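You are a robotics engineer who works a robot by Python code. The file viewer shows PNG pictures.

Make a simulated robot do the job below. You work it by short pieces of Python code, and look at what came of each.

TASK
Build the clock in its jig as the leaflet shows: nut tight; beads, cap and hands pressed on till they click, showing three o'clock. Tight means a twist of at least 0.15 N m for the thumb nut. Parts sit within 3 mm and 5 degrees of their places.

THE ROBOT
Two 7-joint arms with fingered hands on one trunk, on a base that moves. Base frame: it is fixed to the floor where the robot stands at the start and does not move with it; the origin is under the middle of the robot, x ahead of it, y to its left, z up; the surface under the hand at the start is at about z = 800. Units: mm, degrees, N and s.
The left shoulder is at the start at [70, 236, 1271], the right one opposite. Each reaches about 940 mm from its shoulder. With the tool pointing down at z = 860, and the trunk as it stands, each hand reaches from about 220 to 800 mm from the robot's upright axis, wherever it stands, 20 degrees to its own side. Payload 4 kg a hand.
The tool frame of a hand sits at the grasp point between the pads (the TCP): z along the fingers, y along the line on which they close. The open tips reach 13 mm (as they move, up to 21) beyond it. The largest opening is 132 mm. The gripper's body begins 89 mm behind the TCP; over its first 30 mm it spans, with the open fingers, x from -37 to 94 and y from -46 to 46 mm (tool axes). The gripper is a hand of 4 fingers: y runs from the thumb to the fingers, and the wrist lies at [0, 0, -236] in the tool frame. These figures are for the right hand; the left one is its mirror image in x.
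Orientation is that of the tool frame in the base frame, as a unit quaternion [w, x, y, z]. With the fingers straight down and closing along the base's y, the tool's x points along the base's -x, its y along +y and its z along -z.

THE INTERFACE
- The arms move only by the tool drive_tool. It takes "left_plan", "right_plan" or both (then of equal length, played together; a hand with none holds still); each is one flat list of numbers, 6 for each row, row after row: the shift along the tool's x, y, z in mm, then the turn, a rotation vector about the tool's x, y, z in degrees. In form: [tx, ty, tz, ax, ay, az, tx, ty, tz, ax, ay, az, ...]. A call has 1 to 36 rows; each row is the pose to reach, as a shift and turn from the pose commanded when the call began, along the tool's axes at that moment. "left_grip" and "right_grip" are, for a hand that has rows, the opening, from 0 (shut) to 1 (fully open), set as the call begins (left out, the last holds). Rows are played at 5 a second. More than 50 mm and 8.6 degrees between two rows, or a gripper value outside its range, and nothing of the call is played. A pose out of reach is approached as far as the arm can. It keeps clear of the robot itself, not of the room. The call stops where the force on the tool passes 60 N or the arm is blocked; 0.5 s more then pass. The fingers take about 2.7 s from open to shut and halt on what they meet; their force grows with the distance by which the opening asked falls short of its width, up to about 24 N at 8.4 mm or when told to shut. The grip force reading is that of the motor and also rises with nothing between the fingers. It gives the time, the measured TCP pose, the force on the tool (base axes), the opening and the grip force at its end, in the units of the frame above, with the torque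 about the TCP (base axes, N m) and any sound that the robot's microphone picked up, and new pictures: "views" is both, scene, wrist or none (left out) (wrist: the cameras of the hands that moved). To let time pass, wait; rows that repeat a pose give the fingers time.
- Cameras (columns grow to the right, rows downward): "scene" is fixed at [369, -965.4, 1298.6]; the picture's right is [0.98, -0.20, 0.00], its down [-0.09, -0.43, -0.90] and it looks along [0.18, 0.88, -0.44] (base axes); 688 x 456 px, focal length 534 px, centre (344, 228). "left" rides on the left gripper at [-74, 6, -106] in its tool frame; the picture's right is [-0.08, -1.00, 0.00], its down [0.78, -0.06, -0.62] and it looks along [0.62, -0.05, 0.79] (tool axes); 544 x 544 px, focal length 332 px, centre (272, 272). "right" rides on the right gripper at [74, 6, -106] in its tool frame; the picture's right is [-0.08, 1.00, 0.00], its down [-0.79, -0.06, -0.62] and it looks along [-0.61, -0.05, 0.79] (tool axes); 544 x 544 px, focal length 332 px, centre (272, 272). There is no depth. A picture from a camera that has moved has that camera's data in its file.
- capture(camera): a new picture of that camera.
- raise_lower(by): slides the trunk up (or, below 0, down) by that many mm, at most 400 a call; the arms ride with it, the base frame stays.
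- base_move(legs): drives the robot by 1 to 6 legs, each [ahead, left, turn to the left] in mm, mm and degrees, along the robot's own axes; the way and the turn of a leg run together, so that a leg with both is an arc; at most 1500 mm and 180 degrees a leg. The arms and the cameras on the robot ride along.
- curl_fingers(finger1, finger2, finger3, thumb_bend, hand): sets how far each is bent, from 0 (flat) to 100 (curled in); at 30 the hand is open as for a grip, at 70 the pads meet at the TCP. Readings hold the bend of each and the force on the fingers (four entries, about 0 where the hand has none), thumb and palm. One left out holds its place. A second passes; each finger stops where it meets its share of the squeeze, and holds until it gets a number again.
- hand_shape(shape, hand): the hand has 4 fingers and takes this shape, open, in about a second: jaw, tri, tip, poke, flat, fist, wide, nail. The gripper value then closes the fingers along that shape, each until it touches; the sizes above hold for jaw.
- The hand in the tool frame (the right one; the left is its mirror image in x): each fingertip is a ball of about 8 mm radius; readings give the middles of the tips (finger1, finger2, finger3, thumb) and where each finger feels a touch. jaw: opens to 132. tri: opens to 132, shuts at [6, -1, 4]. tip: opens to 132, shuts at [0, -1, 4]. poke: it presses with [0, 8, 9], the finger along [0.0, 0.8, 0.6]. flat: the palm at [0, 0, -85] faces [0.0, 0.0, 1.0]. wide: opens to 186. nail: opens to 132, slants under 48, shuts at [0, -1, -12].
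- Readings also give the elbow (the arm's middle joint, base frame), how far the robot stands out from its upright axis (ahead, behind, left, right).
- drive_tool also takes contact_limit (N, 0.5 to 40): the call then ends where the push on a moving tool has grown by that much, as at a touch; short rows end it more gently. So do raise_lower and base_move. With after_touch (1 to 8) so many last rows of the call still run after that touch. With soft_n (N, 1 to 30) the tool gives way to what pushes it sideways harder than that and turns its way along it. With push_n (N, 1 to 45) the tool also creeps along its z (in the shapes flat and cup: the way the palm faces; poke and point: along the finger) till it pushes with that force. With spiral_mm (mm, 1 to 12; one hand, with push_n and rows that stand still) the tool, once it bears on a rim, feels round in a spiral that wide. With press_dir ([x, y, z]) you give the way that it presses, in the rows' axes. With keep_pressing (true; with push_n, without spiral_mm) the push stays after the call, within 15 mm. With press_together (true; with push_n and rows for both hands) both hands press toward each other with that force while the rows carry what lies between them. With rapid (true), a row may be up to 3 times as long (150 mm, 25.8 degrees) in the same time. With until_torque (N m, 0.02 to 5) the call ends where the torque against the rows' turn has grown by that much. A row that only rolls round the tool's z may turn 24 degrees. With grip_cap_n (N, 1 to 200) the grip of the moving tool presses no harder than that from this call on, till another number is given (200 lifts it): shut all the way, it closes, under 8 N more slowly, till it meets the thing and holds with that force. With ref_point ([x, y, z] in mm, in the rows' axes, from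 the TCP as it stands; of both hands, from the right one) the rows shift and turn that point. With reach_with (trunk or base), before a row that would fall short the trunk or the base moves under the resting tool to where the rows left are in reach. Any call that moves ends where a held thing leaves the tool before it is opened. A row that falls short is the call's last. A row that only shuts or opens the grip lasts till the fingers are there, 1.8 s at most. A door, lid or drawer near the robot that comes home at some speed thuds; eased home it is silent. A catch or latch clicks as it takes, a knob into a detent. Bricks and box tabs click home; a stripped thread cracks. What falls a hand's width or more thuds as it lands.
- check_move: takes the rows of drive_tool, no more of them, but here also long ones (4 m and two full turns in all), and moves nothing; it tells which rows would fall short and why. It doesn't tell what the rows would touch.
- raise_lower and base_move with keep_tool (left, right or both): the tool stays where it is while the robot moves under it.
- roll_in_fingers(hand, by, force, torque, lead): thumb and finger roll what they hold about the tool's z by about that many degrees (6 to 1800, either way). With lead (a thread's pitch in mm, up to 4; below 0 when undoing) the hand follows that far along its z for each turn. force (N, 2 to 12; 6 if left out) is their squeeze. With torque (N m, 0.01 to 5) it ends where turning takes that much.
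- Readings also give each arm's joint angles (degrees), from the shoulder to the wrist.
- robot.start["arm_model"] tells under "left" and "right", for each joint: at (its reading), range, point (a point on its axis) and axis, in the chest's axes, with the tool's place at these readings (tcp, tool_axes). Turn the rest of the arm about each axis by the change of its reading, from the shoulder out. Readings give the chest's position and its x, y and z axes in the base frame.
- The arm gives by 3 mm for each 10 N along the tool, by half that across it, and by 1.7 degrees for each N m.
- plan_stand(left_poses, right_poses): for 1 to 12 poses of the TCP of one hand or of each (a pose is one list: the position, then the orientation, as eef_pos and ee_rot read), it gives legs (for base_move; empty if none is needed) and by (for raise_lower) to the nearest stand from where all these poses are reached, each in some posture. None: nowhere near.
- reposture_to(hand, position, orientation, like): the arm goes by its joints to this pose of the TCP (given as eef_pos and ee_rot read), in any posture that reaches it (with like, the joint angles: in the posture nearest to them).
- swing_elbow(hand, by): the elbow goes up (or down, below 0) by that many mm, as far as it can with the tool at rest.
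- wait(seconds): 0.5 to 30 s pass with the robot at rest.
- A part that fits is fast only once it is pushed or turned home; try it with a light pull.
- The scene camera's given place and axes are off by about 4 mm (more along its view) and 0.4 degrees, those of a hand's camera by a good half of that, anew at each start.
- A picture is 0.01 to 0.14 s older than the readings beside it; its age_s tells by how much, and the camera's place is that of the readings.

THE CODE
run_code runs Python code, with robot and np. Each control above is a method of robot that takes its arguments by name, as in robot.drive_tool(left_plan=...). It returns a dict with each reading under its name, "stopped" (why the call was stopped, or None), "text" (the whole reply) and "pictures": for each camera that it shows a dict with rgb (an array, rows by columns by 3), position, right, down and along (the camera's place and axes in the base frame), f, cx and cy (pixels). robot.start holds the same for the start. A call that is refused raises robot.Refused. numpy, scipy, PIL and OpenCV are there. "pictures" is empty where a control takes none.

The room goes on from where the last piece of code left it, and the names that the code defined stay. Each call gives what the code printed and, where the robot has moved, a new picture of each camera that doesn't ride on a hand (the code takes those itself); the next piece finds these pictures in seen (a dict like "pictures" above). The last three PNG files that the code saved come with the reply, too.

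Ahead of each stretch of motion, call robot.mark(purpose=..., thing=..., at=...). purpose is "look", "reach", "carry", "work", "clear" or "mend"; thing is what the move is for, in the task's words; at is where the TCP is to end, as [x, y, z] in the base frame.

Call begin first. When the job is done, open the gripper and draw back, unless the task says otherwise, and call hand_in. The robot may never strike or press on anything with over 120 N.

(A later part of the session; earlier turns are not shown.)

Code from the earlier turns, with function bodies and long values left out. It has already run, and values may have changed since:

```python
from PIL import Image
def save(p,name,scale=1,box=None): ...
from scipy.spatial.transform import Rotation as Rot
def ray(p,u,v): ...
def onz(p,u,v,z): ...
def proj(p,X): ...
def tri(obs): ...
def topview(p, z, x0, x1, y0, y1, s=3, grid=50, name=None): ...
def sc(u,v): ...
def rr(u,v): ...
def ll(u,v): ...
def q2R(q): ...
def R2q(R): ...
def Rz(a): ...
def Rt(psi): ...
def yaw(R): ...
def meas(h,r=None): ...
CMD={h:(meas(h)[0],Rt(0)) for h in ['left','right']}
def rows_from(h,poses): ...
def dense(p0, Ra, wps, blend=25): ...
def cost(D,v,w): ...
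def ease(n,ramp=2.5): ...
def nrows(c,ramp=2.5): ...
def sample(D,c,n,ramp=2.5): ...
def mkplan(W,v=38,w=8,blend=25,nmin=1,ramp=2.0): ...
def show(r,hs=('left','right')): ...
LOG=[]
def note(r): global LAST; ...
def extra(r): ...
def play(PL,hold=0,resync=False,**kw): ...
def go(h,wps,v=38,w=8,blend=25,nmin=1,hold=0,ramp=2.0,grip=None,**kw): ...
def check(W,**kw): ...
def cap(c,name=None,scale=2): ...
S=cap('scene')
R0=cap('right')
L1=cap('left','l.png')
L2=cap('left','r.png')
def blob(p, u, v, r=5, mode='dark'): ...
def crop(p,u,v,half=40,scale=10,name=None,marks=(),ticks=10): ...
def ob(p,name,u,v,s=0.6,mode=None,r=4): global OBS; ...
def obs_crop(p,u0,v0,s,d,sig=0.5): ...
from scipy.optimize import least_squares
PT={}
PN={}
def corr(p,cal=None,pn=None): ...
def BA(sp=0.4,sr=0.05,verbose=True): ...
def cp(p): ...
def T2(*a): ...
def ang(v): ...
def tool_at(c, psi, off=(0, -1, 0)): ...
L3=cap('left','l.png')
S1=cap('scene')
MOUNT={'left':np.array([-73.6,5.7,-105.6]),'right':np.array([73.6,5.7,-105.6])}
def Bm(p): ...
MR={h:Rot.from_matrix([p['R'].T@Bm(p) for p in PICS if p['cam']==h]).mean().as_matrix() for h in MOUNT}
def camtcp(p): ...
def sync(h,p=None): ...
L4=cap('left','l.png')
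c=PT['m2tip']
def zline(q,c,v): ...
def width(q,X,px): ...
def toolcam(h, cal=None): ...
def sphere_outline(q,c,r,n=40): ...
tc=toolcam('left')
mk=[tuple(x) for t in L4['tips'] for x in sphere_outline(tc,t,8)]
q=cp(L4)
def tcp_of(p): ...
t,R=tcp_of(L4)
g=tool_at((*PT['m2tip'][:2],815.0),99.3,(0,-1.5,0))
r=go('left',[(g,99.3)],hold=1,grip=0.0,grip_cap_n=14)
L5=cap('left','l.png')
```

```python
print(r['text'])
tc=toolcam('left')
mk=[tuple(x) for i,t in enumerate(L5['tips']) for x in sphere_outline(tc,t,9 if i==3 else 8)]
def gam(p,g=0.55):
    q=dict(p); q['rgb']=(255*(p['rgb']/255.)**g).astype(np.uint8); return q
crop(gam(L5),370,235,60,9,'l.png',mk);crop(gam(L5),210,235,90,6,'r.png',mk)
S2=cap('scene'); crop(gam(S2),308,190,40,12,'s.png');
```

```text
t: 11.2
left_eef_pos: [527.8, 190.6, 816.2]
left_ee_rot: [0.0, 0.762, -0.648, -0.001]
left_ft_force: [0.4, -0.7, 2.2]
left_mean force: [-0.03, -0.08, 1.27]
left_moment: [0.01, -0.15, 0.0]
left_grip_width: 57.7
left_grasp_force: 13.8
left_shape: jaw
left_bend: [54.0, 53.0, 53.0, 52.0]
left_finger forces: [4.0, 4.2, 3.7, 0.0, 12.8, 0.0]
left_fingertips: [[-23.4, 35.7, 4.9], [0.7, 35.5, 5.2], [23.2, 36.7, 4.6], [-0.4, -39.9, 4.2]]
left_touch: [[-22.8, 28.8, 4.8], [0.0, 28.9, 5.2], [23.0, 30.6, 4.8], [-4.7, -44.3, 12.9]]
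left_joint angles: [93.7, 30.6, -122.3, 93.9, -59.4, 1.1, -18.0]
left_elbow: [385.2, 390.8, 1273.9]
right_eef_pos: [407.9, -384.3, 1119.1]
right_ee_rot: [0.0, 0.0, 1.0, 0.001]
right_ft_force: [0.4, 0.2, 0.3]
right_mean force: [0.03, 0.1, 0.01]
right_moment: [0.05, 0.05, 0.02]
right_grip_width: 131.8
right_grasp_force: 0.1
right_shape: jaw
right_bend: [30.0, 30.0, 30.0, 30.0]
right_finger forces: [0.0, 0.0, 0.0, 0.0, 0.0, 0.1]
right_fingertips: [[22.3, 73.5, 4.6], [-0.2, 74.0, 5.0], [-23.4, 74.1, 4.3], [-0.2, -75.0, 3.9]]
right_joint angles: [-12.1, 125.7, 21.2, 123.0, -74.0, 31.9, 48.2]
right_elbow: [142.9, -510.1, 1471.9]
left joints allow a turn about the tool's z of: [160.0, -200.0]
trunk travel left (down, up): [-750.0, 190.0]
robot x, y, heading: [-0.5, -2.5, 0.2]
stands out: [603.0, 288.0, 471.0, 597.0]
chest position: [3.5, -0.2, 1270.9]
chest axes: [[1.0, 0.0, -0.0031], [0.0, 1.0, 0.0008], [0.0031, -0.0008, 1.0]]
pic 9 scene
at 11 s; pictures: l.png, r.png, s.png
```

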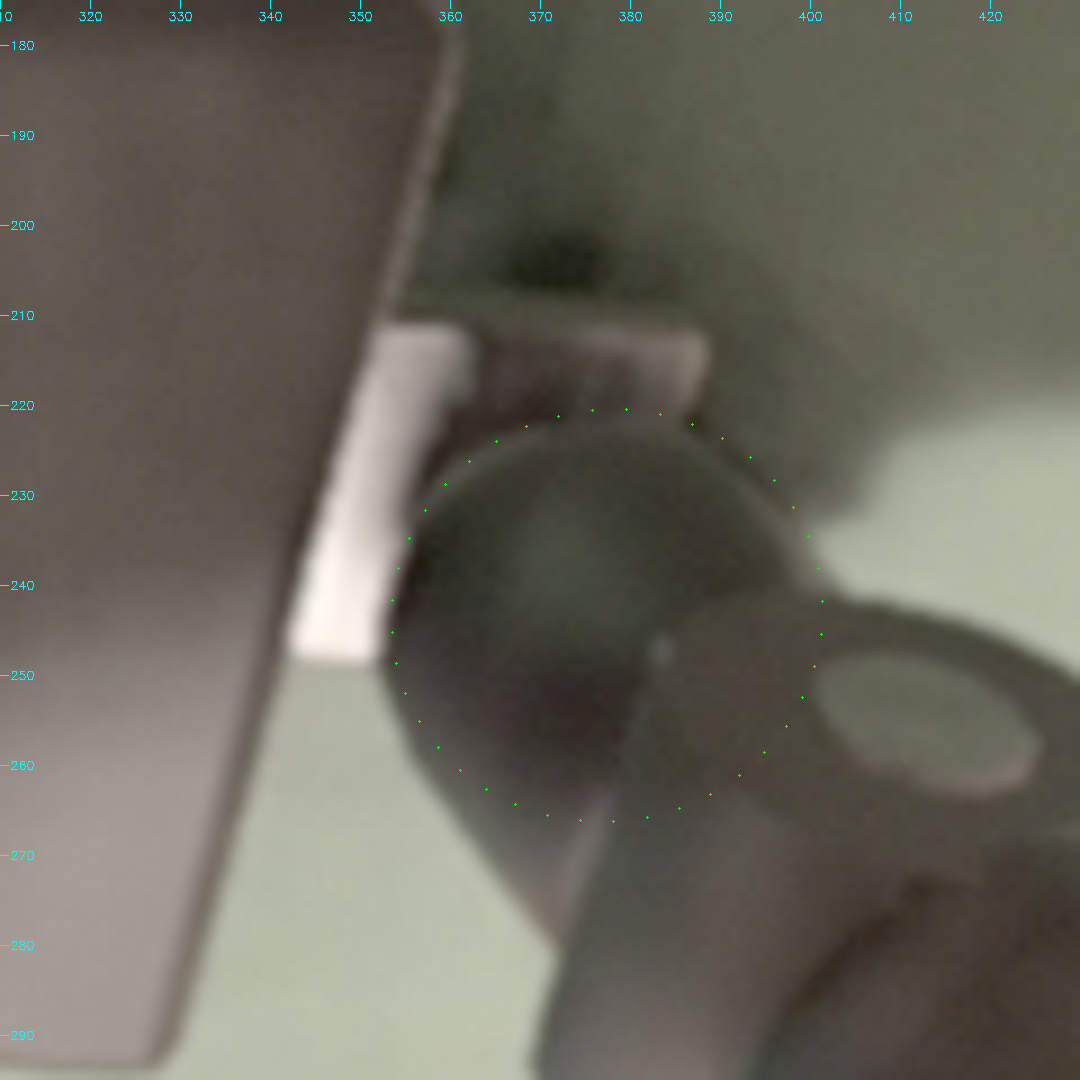

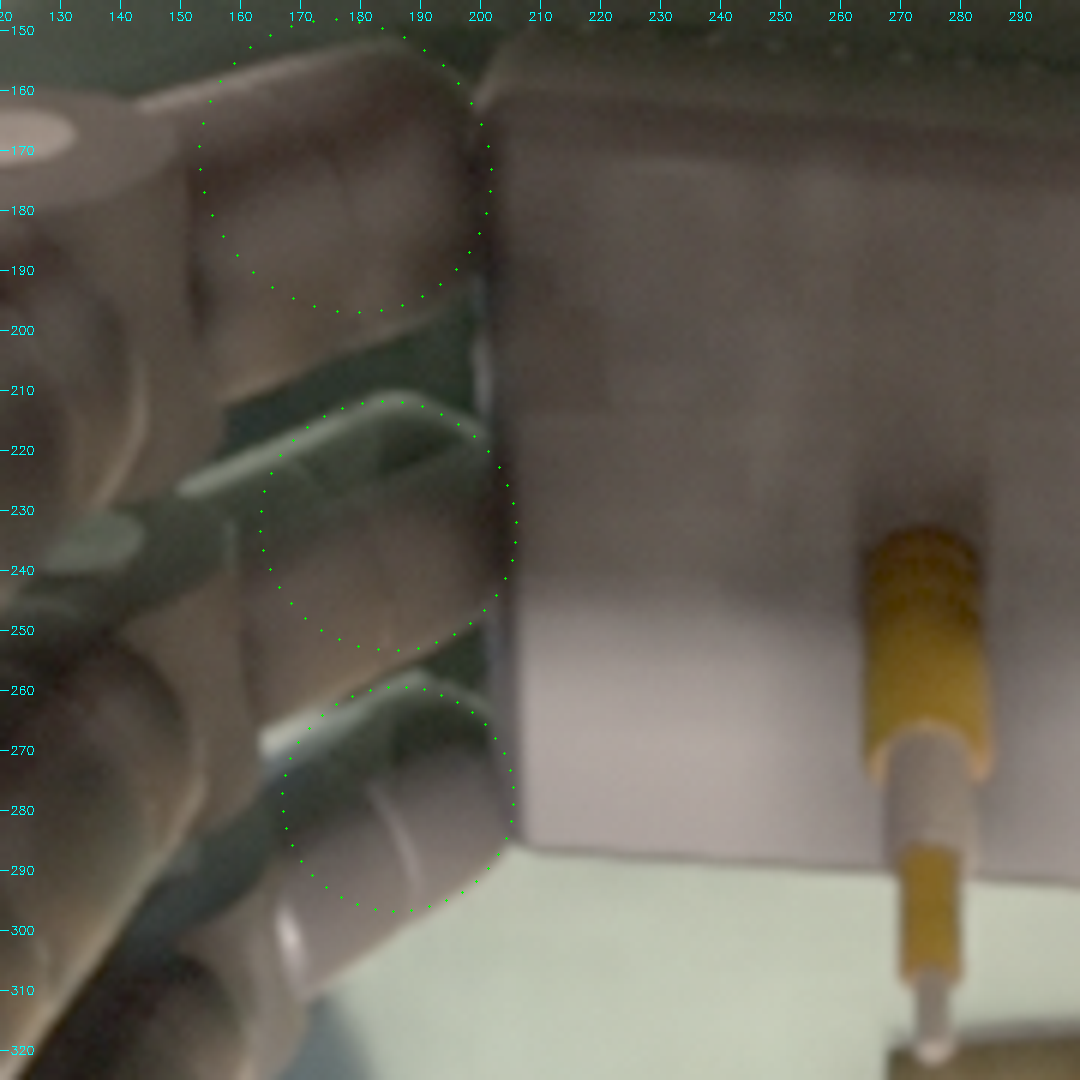

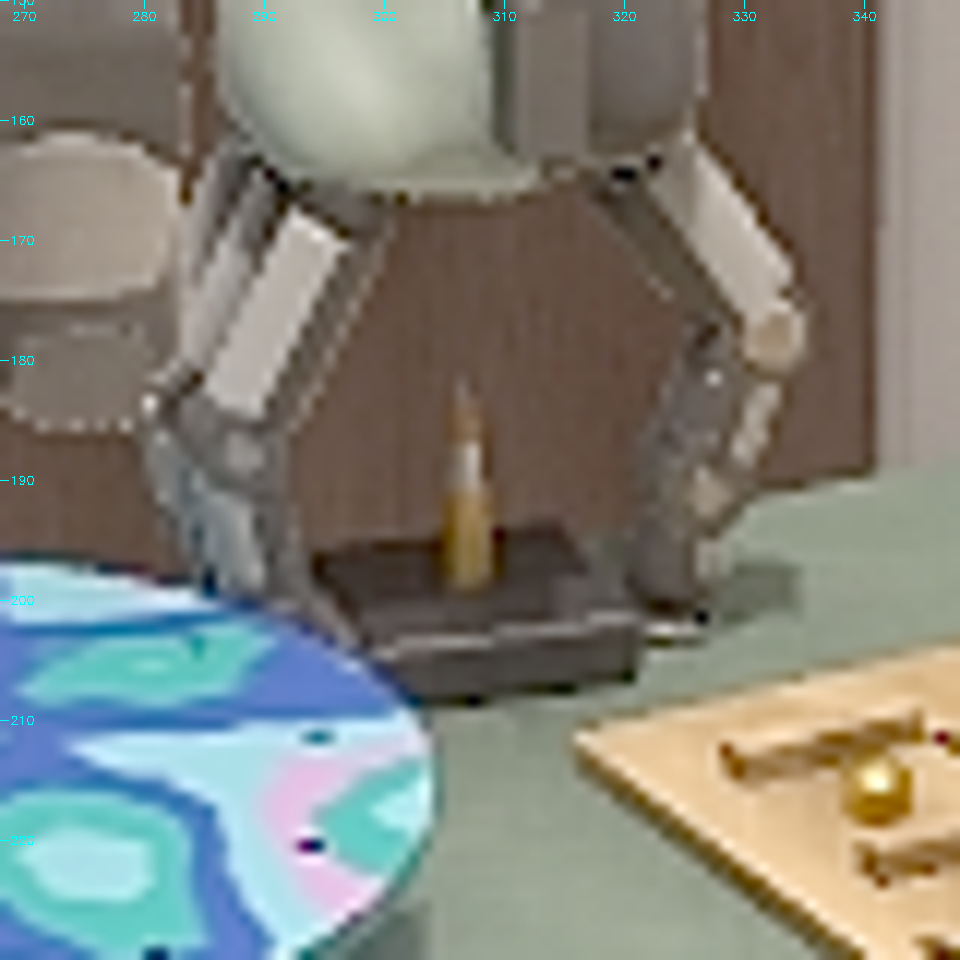

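```python
robot.mark(purpose='mend',thing='clock movement',at=[528,191,817])
g=CMD['left'][0]+[0,0,1.3]
go('left',[(g,None)],nmin=2,hold=1,grip=63/132)
r=go('left',[(g,None)],hold=1,grip=0.0,grip_cap_n=12)
print(r['left_fingertips'],r['left_finger forces'],r.get('left_touch'),r.get('left_mean force'))
L5=cap('left','l.png')
```

```text
t 12.6 stopped: None {}
  left pos [528.  191.4 816.3] dcmd [-0.4 -0.1  0. ] yaw 99.2 z [-0.004  0.001 -1.   ] F [-0.8, -0.4, 1.8] M [0.03, -0.04, -0.02] w 63.6 g 0.1
   ["left joints allow a turn about the tool's z of: [160.0, -200.0]"]
t 13.7 stopped: None {}
  left pos [528.3 191.5 816. ] dcmd [-0.1 -0.  -0.3] yaw 99.2 z [-0.002  0.001 -1.   ] F [0.2, 0.1, -0.6] M [0.02, -0.03, 0.04] w 57.8 g 11.7
   ["left joints allow a turn about the tool's z of: [160.0, -200.0]"]
[[-23.0, 33.3, 4.6], [0.2, 35.3, 5.2], [23.1, 35.1, 5.2], [-0.1, -40.3, 3.9]] [3.3, 3.3, 3.5, 0.1, 10.6, 0.1] [[-23.0, 28.1, 4.6], [0.5, 29.2, 4.4], [23.4, 28.5, 5.3], [-4.1, -44.9, 14.3]] [0.03, -0.17, 0.91]
pic 10 left
at 14 s; pictures: scene, l.png
```

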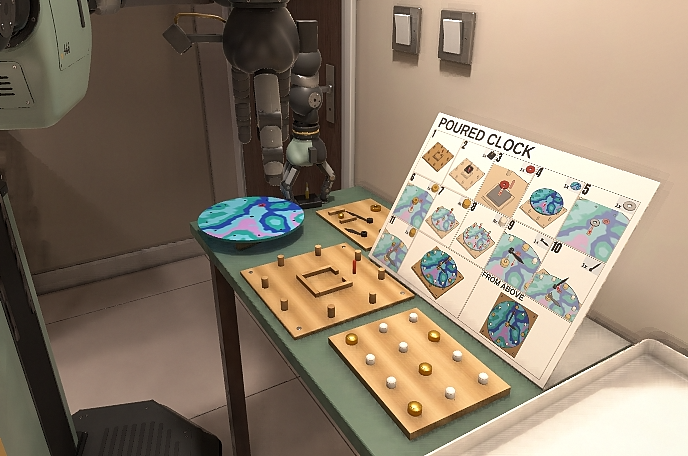

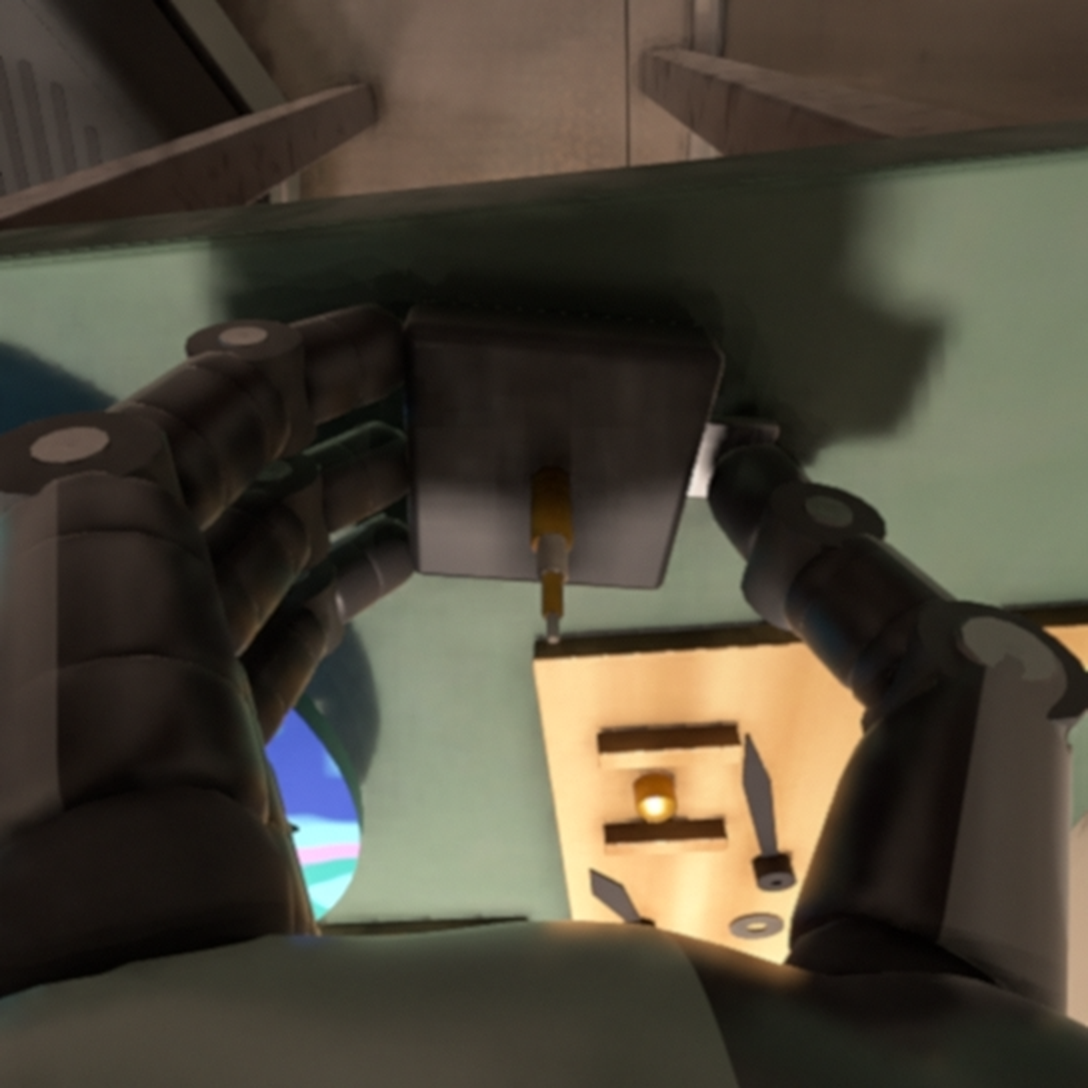

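```python
g=CMD['left'][0]+[0,0,2.2]
go('left',[(g,None)],nmin=2,hold=1,grip=63/132)
r=go('left',[(g,None)],hold=1,grip=0.0,grip_cap_n=12)
print(r['left_fingertips'],r['left_finger forces'],r.get('left_touch'),r.get('left_mean force'))
L5=cap('left','l.png')
```

```text
t 14.8 stopped: None {}
  left pos [528.3 189.7 818.9] dcmd [-0.1 -1.8  0.4] yaw 99.2 z [-0.004  0.001 -1.   ] F [0.3, 0.5, -0.3] M [0.01, 0.0, -0.01] w 62.7 g 0.1
   ["left joints allow a turn about the tool's z of: [160.0, -200.0]"]
t 16.1 stopped: None {}
  left pos [528.3 191.6 820.3] dcmd [-0.1  0.1  1.8] yaw 99.2 z [-0.004  0.001 -1.   ] F [0.2, -0.4, 0.5] M [0.03, 0.02, -0.01] w 51.2 g 12.2
   ["left joints allow a turn about the tool's z of: [160.0, -200.0]"]
[[-22.9, 33.4, 4.3], [0.1, 33.5, 5.8], [22.4, 33.6, 5.1], [-0.1, -35.4, 3.2]] [3.9, 3.3, 4.1, 0.0, 11.8, 0.0] [[-23.1, 26.9, 4.8], [-0.1, 27.3, 5.4], [23.4, 26.9, 4.7], [0.2, -31.0, 4.0]] [-0.1, 0.02, -0.1]
pic 11 left
at 16 s; pictures: scene, l.png
```

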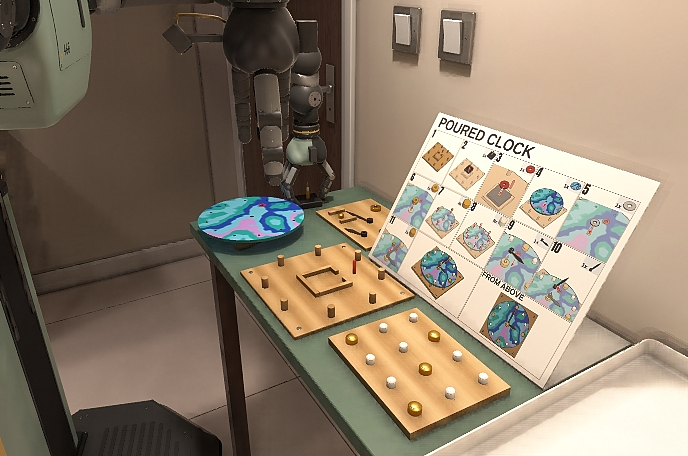

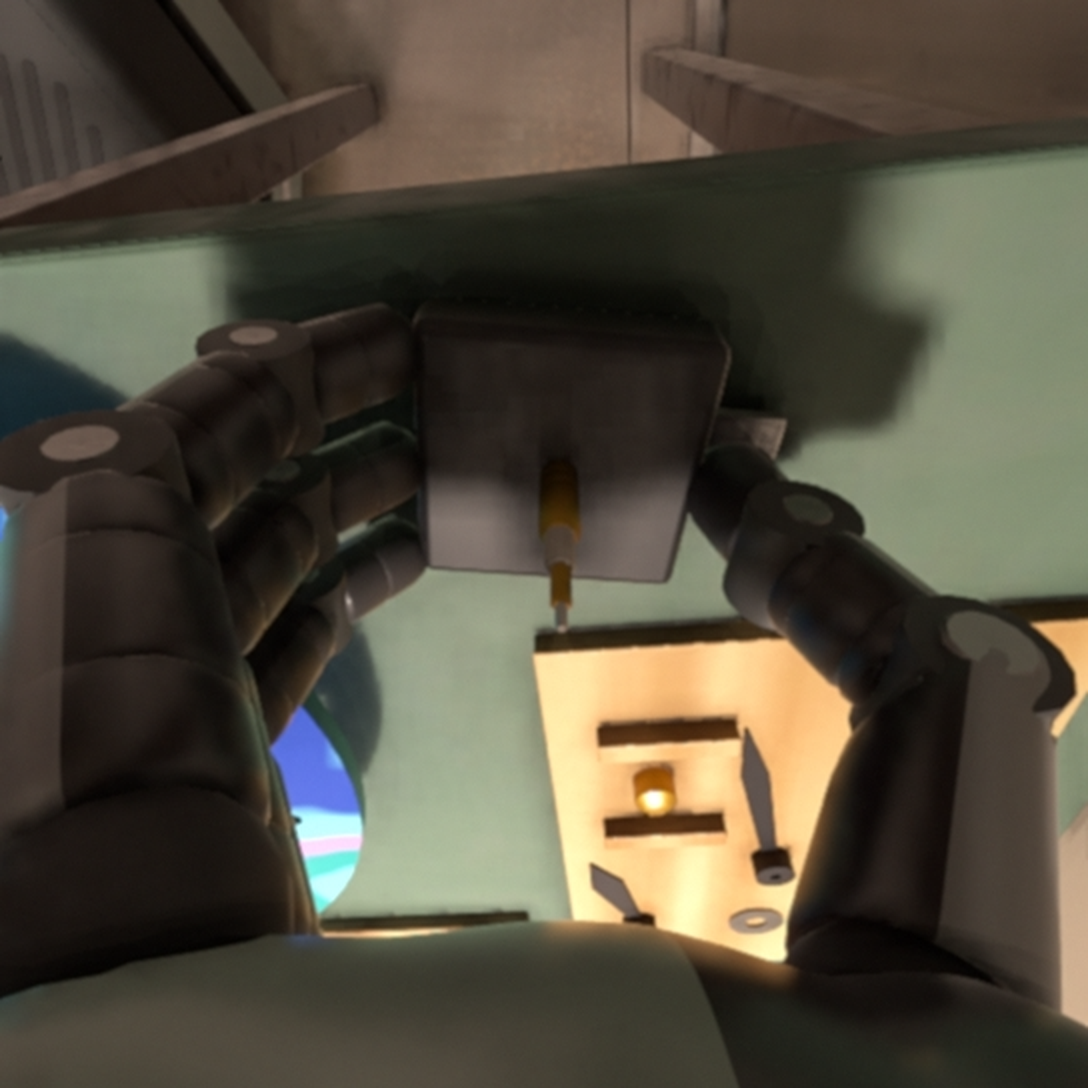

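```python
JC=np.mean([PT['p%d'%i] for i in range(1,9)],0); JH=18.8; print(JC)
robot.mark(purpose='carry',thing='clock movement',at=[503,-175,826])
p0=CMD['left'][0]
g=tool_at((JC[0],JC[1],852),JH+90,(1,-1,0))
r=go('left',[(p0+[0,0,62],99.3),((g[0]+3,g[1]+20,878),JH+90),(g,JH+90)],v=35,blend=40)
print(r['left_finger forces'],r.get('left_touch'))
L6=cap('left','l.png')
```

```text
[ 503.08253267 -175.83349877  824.31643792]
t 19.6 stopped: None {}
  left pos [ 501.6 -174.7  851.9] dcmd [-0.2  0.5 -0.1] yaw 108.6 z [-0.001 -0.002 -1.   ] F [-0.4, 0.2, -1.5] M [-0.02, 0.01, 0.02] w 51.1 g 11.8
   ["left joints allow a turn about the tool's z of: [180.0, -170.0]"]
[3.8, 3.3, 4.0, 0.1, 11.6, 0.0] [[-22.8, 27.3, 4.9], [-0.2, 26.1, 5.6], [23.0, 27.0, 4.6], [-0.1, -29.8, 3.1]]
pic 12 left
at 20 s; pictures: scene, l.png
```

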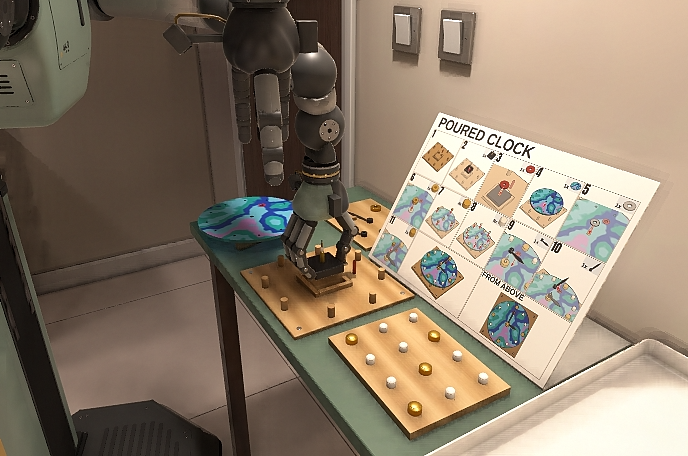

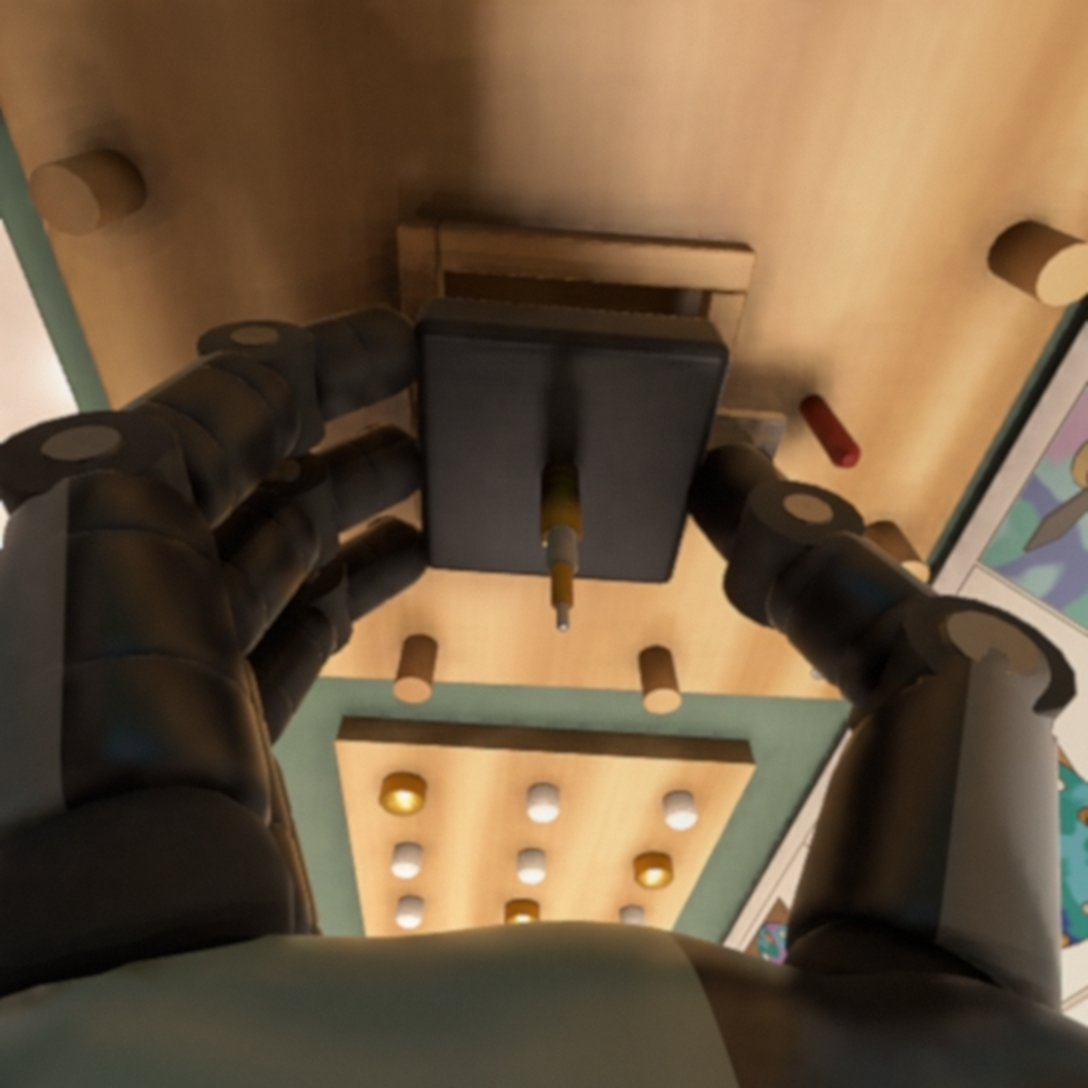

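```python
crop(gam(L6),285,215,115,5,'l.png');
im=np.hstack([crop(gam(L6),45,97,40,6),crop(gam(L6),515,135,40,6)]); im2=np.hstack([crop(gam(L6),207,335,40,6),crop(gam(L6),330,340,40,6)])
Image.fromarray(np.vstack([im,im2])).save('r.png'); crop(gam(L6),410,215,40,8,'s.png');
```

```text
at 20 s; pictures: l.png, r.png, s.png
```

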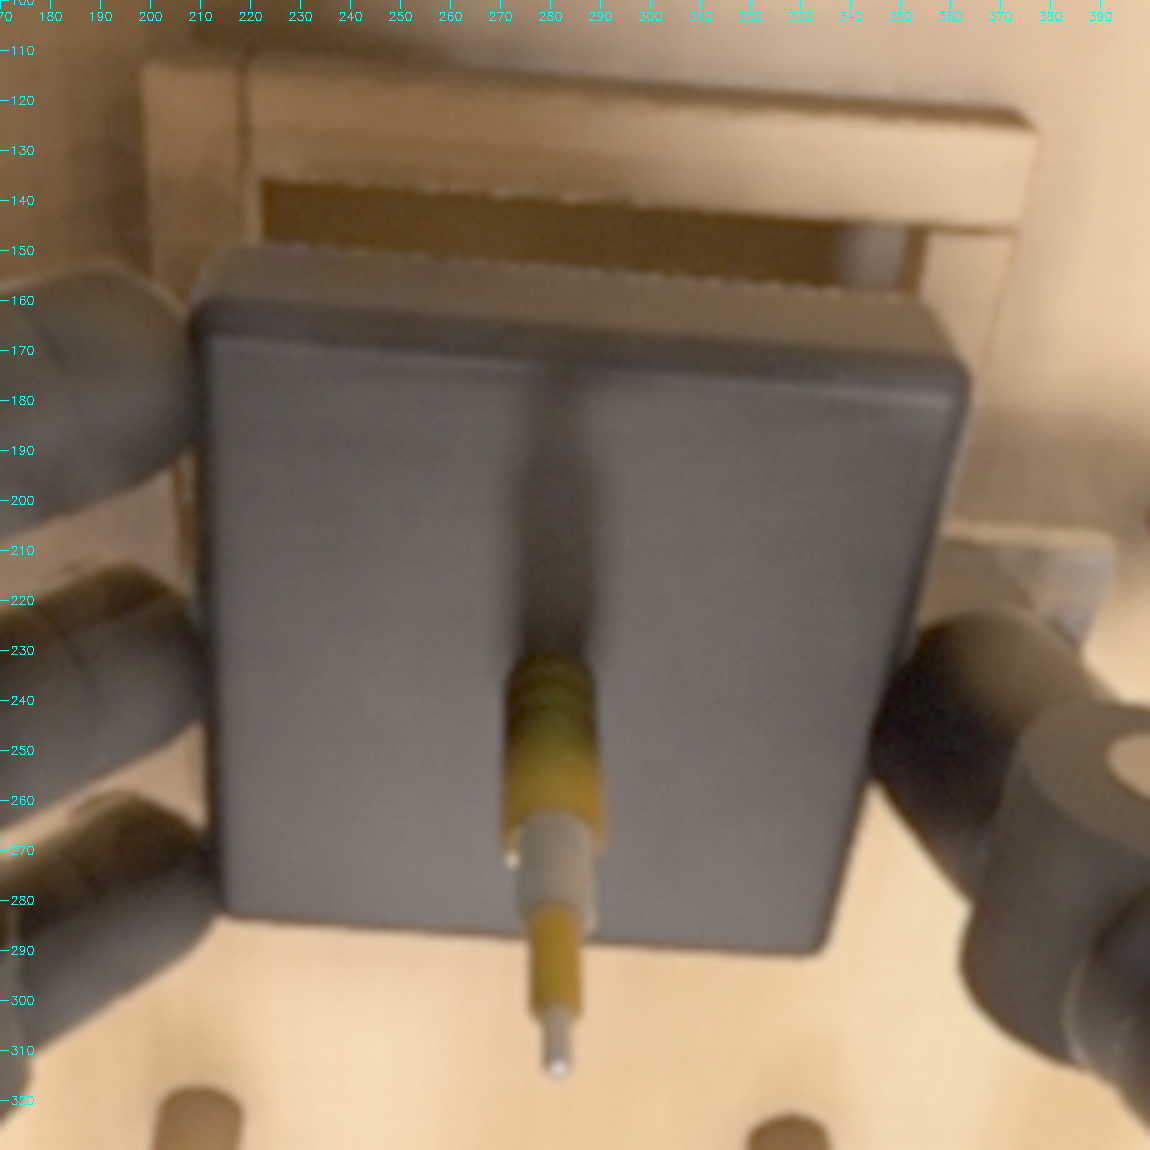

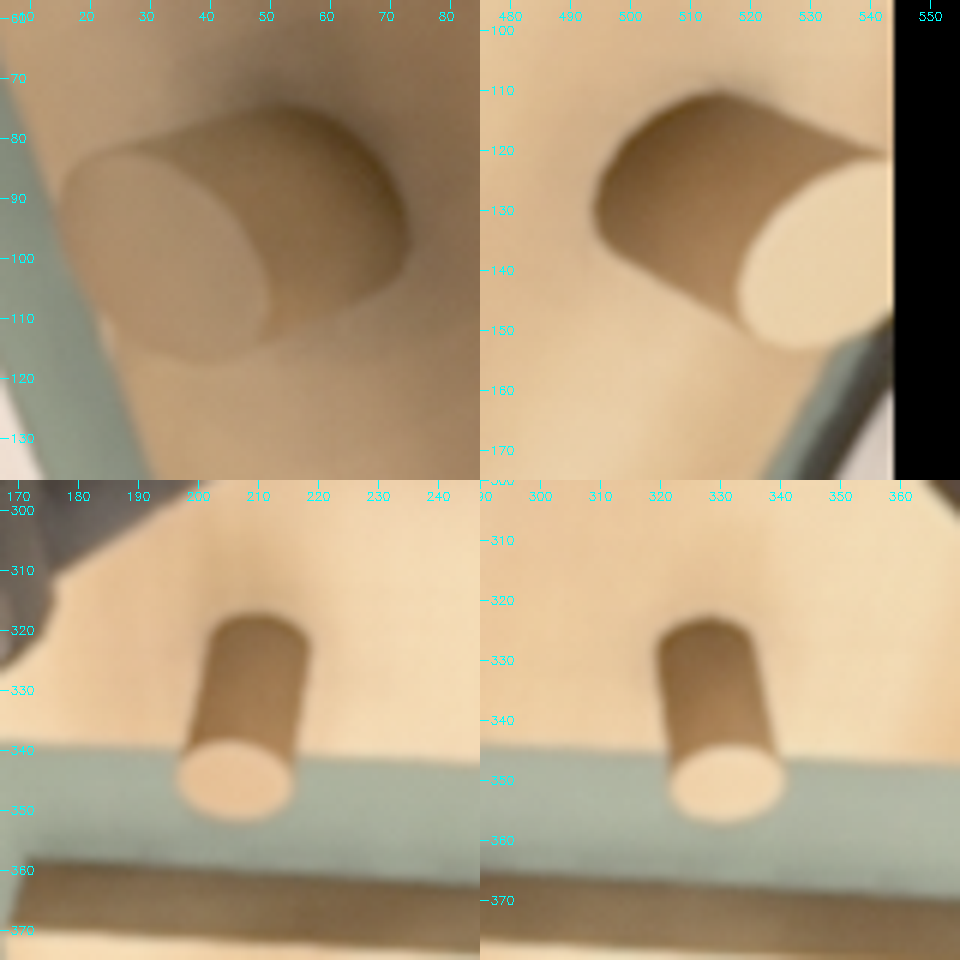

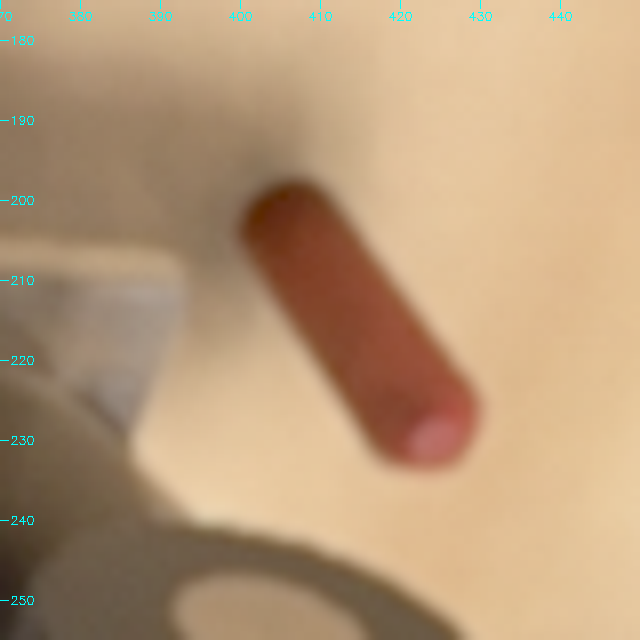

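```python
ob(L6,'p5',5+164/6,57+258/6,1.0); ob(L6,'p8',475+(840-480)/6,95+254/6,1.0); ob(L6,'p3',167+235/6,295+(781-480)/6,0.4); ob(L6,'p2',290+(727-480)/6,300+(784-480)/6,0.4); ob(L6,'pin',370+433/8,175+436/8,0.6)
ob(L6,'wNL',170+143/5,100+66/5,0.7);ob(L6,'wFL',170+1037/5,100+128/5,0.6)
ob(R0,'wNL',310+824/5,20+523/5);ob(L1,'wNL',255+543/6,195+741/6);ob(L2,'wNL',100+133/6,300+452/6);ob(S,'wNL',180+698/6,160+690/6)
ob(L1,'wFL',255+795/6,195+568/6);ob(L2,'wFL',100+474/6,300+438/6);ob(S,'wFL',180+908/6,160+630/6)
BA(sp=0.6,sr=0.06,verbose=False)
JC=np.mean([PT['p%d'%i] for i in range(1,9)],0); print(JC,PT['wNL'],PT['wFL'],PT['pin'],PN[L6['id']])
q=cp(L6); zt=(PT['wNL'][2]+PT['wFL'][2])/2
RJ=Rz(JH)
def jig(X): return (RJ.T@(np.array(X)-[JC[0],JC[1],0])).round(2)
for nm,(a,b) in dict(oNL=(143,66),oFL=(1037,128),iNL=(244,178),iFL=(931,227)).items(): print(nm,jig(onz(q,170+a/5,100+b/5,zt)))
# movement pose in this picture
def mres(x):
    c=x[:3];R=Rot.from_euler('xyz',x[3:6],degrees=True).as_matrix();h=25.1
    pts=np.array([[-h,h,0],[h,h,0],[h,-h,0],[-h,-h,0],[0,0,41.1]])
    uv=np.array([[214,338],[950,392],[815,947],[226,911],[558,1066]])/5+[170,100]
    return np.r_[(proj(q,c+pts@R.T)-uv).ravel()/0.6]
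s=least_squares(mres,[503,-175,848,0,0,18.8]); print(s.x.round(2),s.fun.round(1),jig(s.x[:3]))
t,R=tcp_of(L6); print(t,R.T@(s.x[:3]-t))
```

```text
left [-1.88  1.8   2.31 -0.42 -0.01  0.15] sd [0.8  1.53 1.78 0.11 0.12 0.1 ]
right [ 0.21  1.1   2.98 -0.12 -0.11 -0.05] sd [1.79 1.9  2.16 0.21 0.21 0.18]
scene [ 4.57 -3.97 -1.38 -0.07  0.11 -0.07] sd [2.64 3.39 2.75 0.17 0.13 0.17]
cost 70.8 n 162
big [(1, 'p5', array([1.4, 1.1])), (6, 'm2tip', array([-0.,  2.]))]
[ 503.85110499 -175.50342414  824.54923913] [ 457.89831563 -153.26019104  813.83871437] [ 526.09883896 -129.52082606  813.59356033] [ 562.50782058 -155.39423434  831.67358353] [-0.20010021 -0.66443195  0.22486753  0.00448154 -0.02241809  0.00824713]
oNL [-36.64  35.88 813.72]
oFL [ 35.85  36.43 813.72]
iNL [-28.83  27.82 813.72]
iFL [ 29.04  28.   813.72]
[ 5.0132e+02 -1.7363e+02  8.4874e+02 -1.9000e-01 -4.9000e-01  1.8560e+01] [-1.3 -0.5  0.5  0.6 -1.   0.3  1.5  0.1  0.3 -0.3] [ -1.79   2.59 848.74]
[ 500.99767262 -176.26649827  851.94801178] [-2.38916094 -1.15233635  3.21485891]
at 20 s; pictures: none, as the robot has not moved
```

```python
p0=CMD['left'][0]; d=RJ@np.array([1.8,-1.9,0]); dz=p0[2]-t[2]
r=go('left',[((p0[0]+d[0],p0[1]+d[1],840+dz),JH+90.2),((p0[0]+d[0],p0[1]+d[1],825+dz),JH+90.2)],v=4,blend=4,contact_limit=3)
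print(r['left_finger forces'],r.get('left_touch'))
L7=cap('left','l.png')
```

```text
t 21.5 stopped: stopped in row 7 (left hand): the force on the tool changed by as much as was asked; the commanded pose now lies on the row's line, as far along as the tool got {}
  left pos [ 504.  -176.5  834.9] dcmd [0. 0. 0.] yaw 109.1 z [-0.002  0.001 -1.   ] F [-0.5, 0.5, -1.1] M [0.01, -0.01, -0.02] w 51.1 g 12.2
   ["left joints allow a turn about the tool's z of: [160.0, -180.0]", "stopped in row 7 (left hand): the force on the tool changed by as much as was asked; the commanded pose now lies on the row's line, as far along as the tool got"]
[3.9, 3.5, 4.0, 0.1, 12.1, 0.0] [[-23.0, 26.4, 5.2], [-0.8, 27.4, 5.1], [23.7, 27.4, 4.9], [-0.3, -29.8, 3.7]]
pic 13 left
at 22 s; pictures: scene, l.png
```

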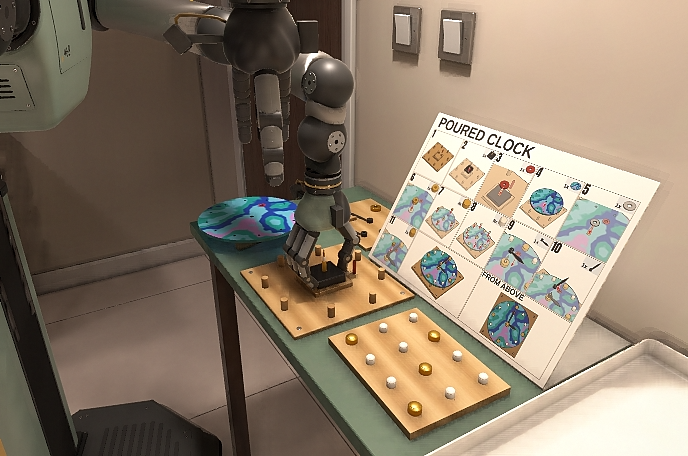

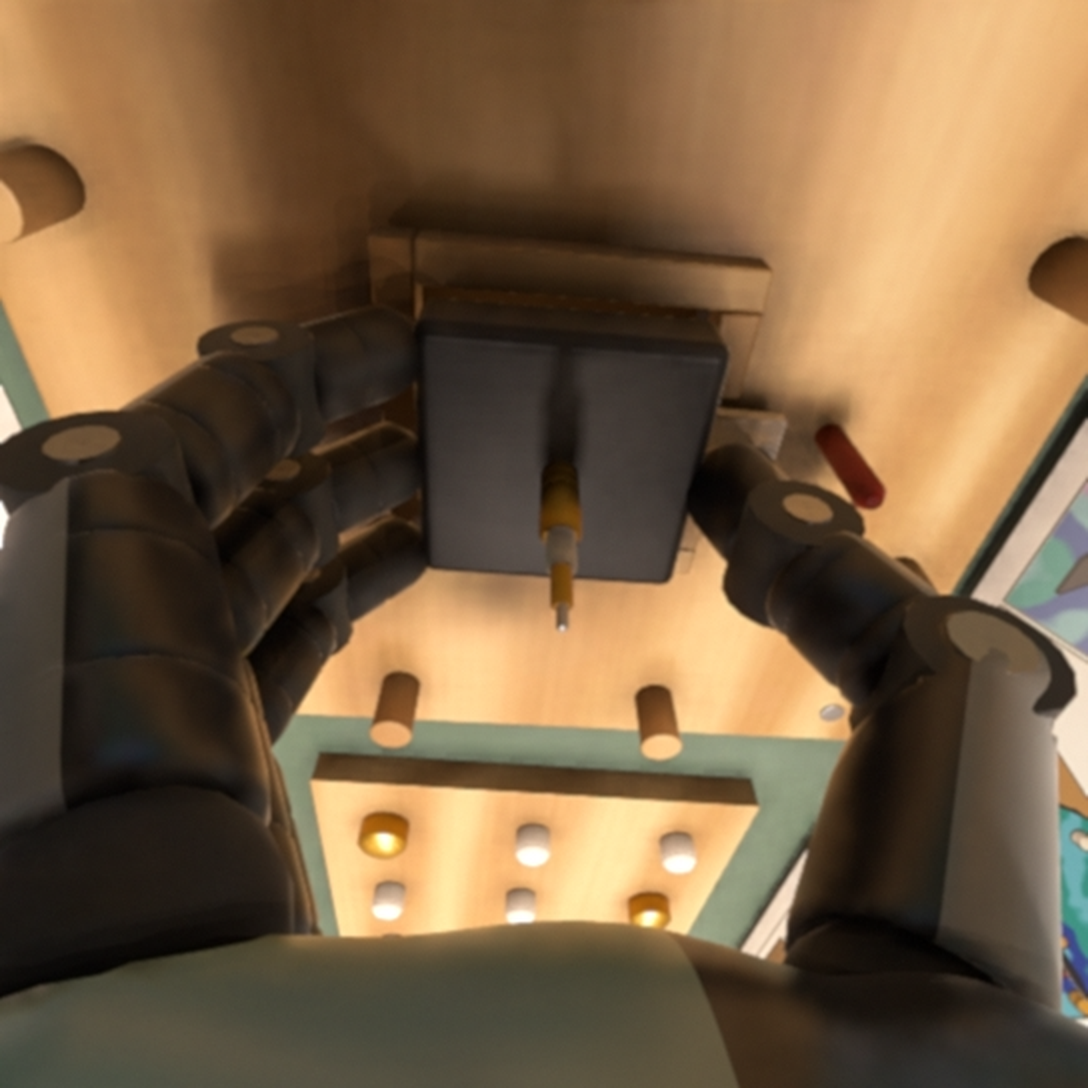

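```python
crop(gam(L7,0.45),285,200,115,5,'l.png');
print(r['text'])
```

```text
t: 21.5
left_eef_pos: [504.0, -176.5, 834.9]
left_ee_rot: [0.0, 0.815, -0.58, -0.001]
left_ft_force: [-0.5, 0.5, -1.1]
left_moment: [0.01, -0.01, -0.02]
left_grip_width: 51.1
left_grasp_force: 12.2
left_shape: jaw
left_bend: [55.0, 55.0, 55.0, 54.0]
left_finger forces: [3.9, 3.5, 4.0, 0.1, 12.1, 0.0]
left_fingertips: [[-22.9, 33.4, 4.3], [0.1, 33.5, 5.8], [22.4, 33.6, 5.1], [-0.1, -35.4, 3.2]]
left_touch: [[-23.0, 26.4, 5.2], [-0.8, 27.4, 5.1], [23.7, 27.4, 4.9], [-0.3, -29.8, 3.7]]
left_joint angles: [76.6, -23.2, -93.5, 41.0, -81.7, -9.6, -6.9]
left_elbow: [365.3, 71.3, 1194.2]
right_eef_pos: [407.2, -383.5, 1118.3]
right_ee_rot: [0.0, 0.0, 1.0, 0.001]
right_ft_force: [-0.4, -0.3, 0.3]
right_moment: [-0.01, -0.01, -0.02]
right_grip_width: 131.8
right_grasp_force: 0.1
right_shape: jaw
right_bend: [30.0, 30.0, 30.0, 30.0]
right_finger forces: [0.1, 0.0, 0.0, 0.0, 0.0, 0.0]
right_fingertips: [[22.3, 73.5, 4.6], [-0.2, 74.0, 5.0], [-23.4, 74.1, 4.3], [-0.2, -75.0, 3.9]]
right_joint angles: [-11.9, 126.1, 21.5, 122.9, -74.2, 32.5, 48.3]
right_elbow: [142.9, -511.7, 1473.1]
left joints allow a turn about the tool's z of: [160.0, -180.0]
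trunk travel left (down, up): [-747.0, 193.0]
robot x, y, heading: [-0.5, -2.5, 0.2]
stands out: [576.0, 288.0, 308.0, 598.0]
chest position: [3.8, -3.2, 1267.7]
chest axes: [[1.0, 0.0, -0.0034], [0.0, 1.0, 0.0024], [0.0034, -0.0024, 1.0]]
stopped in row 7 (left hand): the force on the tool changed by as much as was asked; the commanded pose now lies on the row's line, as far along as the tool got
at 22 s; pictures: l.png
```

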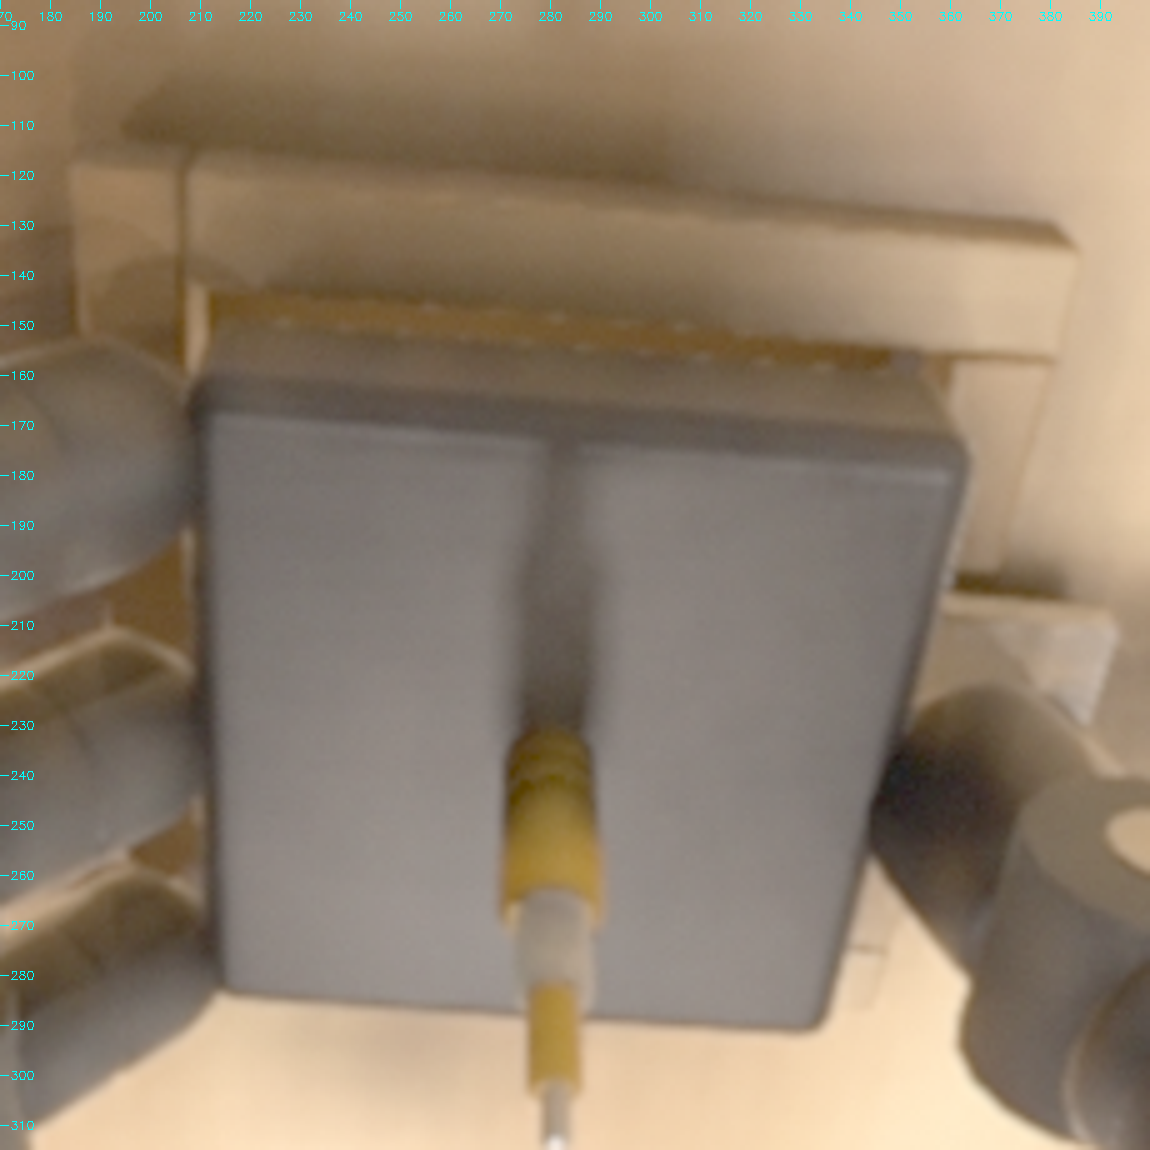

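```python
for x in LOG[-3:]: print(x['t'],x['left_joint angles'],x['left_elbow'],x['chest position'])
ob(L7,'wNL',170+70/5,85+167/5,0.7);ob(L7,'wFL',170+1080/5,85+250/5,0.6);ob(L7,'p3',392/2,733/2,0.6);ob(L7,'p2',661/2,746/2,0.6);ob(L7,'sFR',833/2,712/2,0.6);ob(L7,'pin',872/2,497/2,1.0)
BA(sp=0.6,sr=0.06,verbose=False)
JC=np.mean([PT['p%d'%i] for i in range(1,9)],0); print(JC,PN[L7['id']])
q=cp(L7); zt=(PT['wNL'][2]+PT['wFL'][2])/2
for nm,(a,b) in dict(oNL=(70,167),oFL=(1080,250),iNL=(187,283),iFL=(956,356),gap=(945,568),oFR=(871,1008),sFR=(880,949)).items(): print(nm,jig(onz(q,170+a/5,85+b/5,zt)))
t,R=tcp_of(L7); print(t)
for zz in (3.2,4.2,5.0):
    c=np.mean([onz(q,170+a/5,100+b/5,t[2]-zz) for a,b in [[214,338],[950,392],[815,947],[226,911]]],0); print(zz,jig(c), [jig(onz(q,170+a/5,85+b/5,t[2]-zz-13.5)) for a,b in [(300,322),(800,362)]])
```

```text
16.1 [93.9, 30.7, -122.2, 94.0, -59.7, 1.4, -18.0] [382.0, 391.6, 1274.7] [3.8, -0.0, 1270.8]
19.6 [86.7, -22.9, -110.7, 51.3, -72.6, 9.3, 4.8] [379.7, 75.2, 1243.7] [4.4, -2.7, 1272.9]
21.5 [76.6, -23.2, -93.5, 41.0, -81.7, -9.6, -6.9] [365.3, 71.3, 1194.2] [3.8, -3.2, 1267.7]
left [-1.92  1.77  2.2  -0.42  0.01  0.13] sd [0.79 1.49 1.78 0.1  0.11 0.1 ]
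right [ 0.28  1.14  3.23 -0.15 -0.07 -0.08] sd [1.76 1.88 2.15 0.21 0.21 0.18]
scene [ 5.01 -4.22 -1.2  -0.07  0.09 -0.09] sd [2.52 3.3  2.64 0.16 0.13 0.17]
cost 75.4 n 174
big [(1, 'p5', array([1.4, 1.1])), (6, 'm2tip', array([-0.,  2.]))]
[ 504.03284438 -175.34750839  824.65517104] [-0.29588791 -0.06686707 -0.06635348 -0.01354441 -0.01175081 -0.00116081]
oNL [-36.76  35.79 813.91]
oFL [ 36.11  36.08 813.91]
iNL [-28.82  28.43 813.91]
iFL [ 29.01  27.75 813.91]
gap [ 32.44  10.54 813.91]
oFR [ 36.73 -37.13 813.91]
sFR [ 35.96 -29.57 813.91]
[ 503.94905545 -177.31716381  834.48810686]
3.2 [4.5000e-01 6.4000e-01 8.3129e+02] [array([-20.15,  27.56, 817.79]), array([ 16.52,  27.64, 817.79])]
4.2 [5.3000e-01 1.0000e-02 8.3029e+02] [array([-20.24,  27.23, 816.79]), array([ 16.73,  27.3 , 816.79])]
5.0 [ 6.0000e-01 -4.9000e-01  8.2949e+02] [array([-20.32,  26.96, 815.99]), array([ 16.89,  27.04, 815.99])]
at 22 s; pictures: none, as the robot has not moved
```

```python
CMD['left']=(t,CMD['left'][1]); d=RJ@np.array([-0.4,0,0])
r=go('left',[((t[0]+d[0],t[1]+d[1],825.0),None)],v=2.2,contact_limit=5)
print(r['left_finger forces'],r.get('left_touch'),r['left_joint angles'])
L8=cap('left','l.png')
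```

```text
t 23.2 stopped: stopped in row 6 (left hand): the force on the tool changed by as much as was asked; the commanded pose now lies on the row's line, as far along as the tool got {}
  left pos [ 504.9 -176.5  832.3] dcmd [0. 0. 0.] yaw 109.1 z [-0.003 -0.    -1.   ] F [0.8, 1.0, 0.0] M [-0.05, 0.02, 0.02] w 51.1 g 11.8
   ["left joints allow a turn about the tool's z of: [160.0, -180.0]", "stopped in row 6 (left hand): the force on the tool changed by as much as was asked; the commanded pose now lies on the row's line, as far along as the tool got"]
[4.1, 3.7, 5.0, 0.0, 12.0, 0.0] [[-22.9, 26.7, 5.8], [0.4, 26.5, 5.0], [22.3, 28.0, 6.6], [-0.2, -30.0, 4.0]] [76.0, -23.4, -93.0, 40.2, -81.6, -10.2, -7.7]
pic 14 left
at 23 s; pictures: scene, l.png
```

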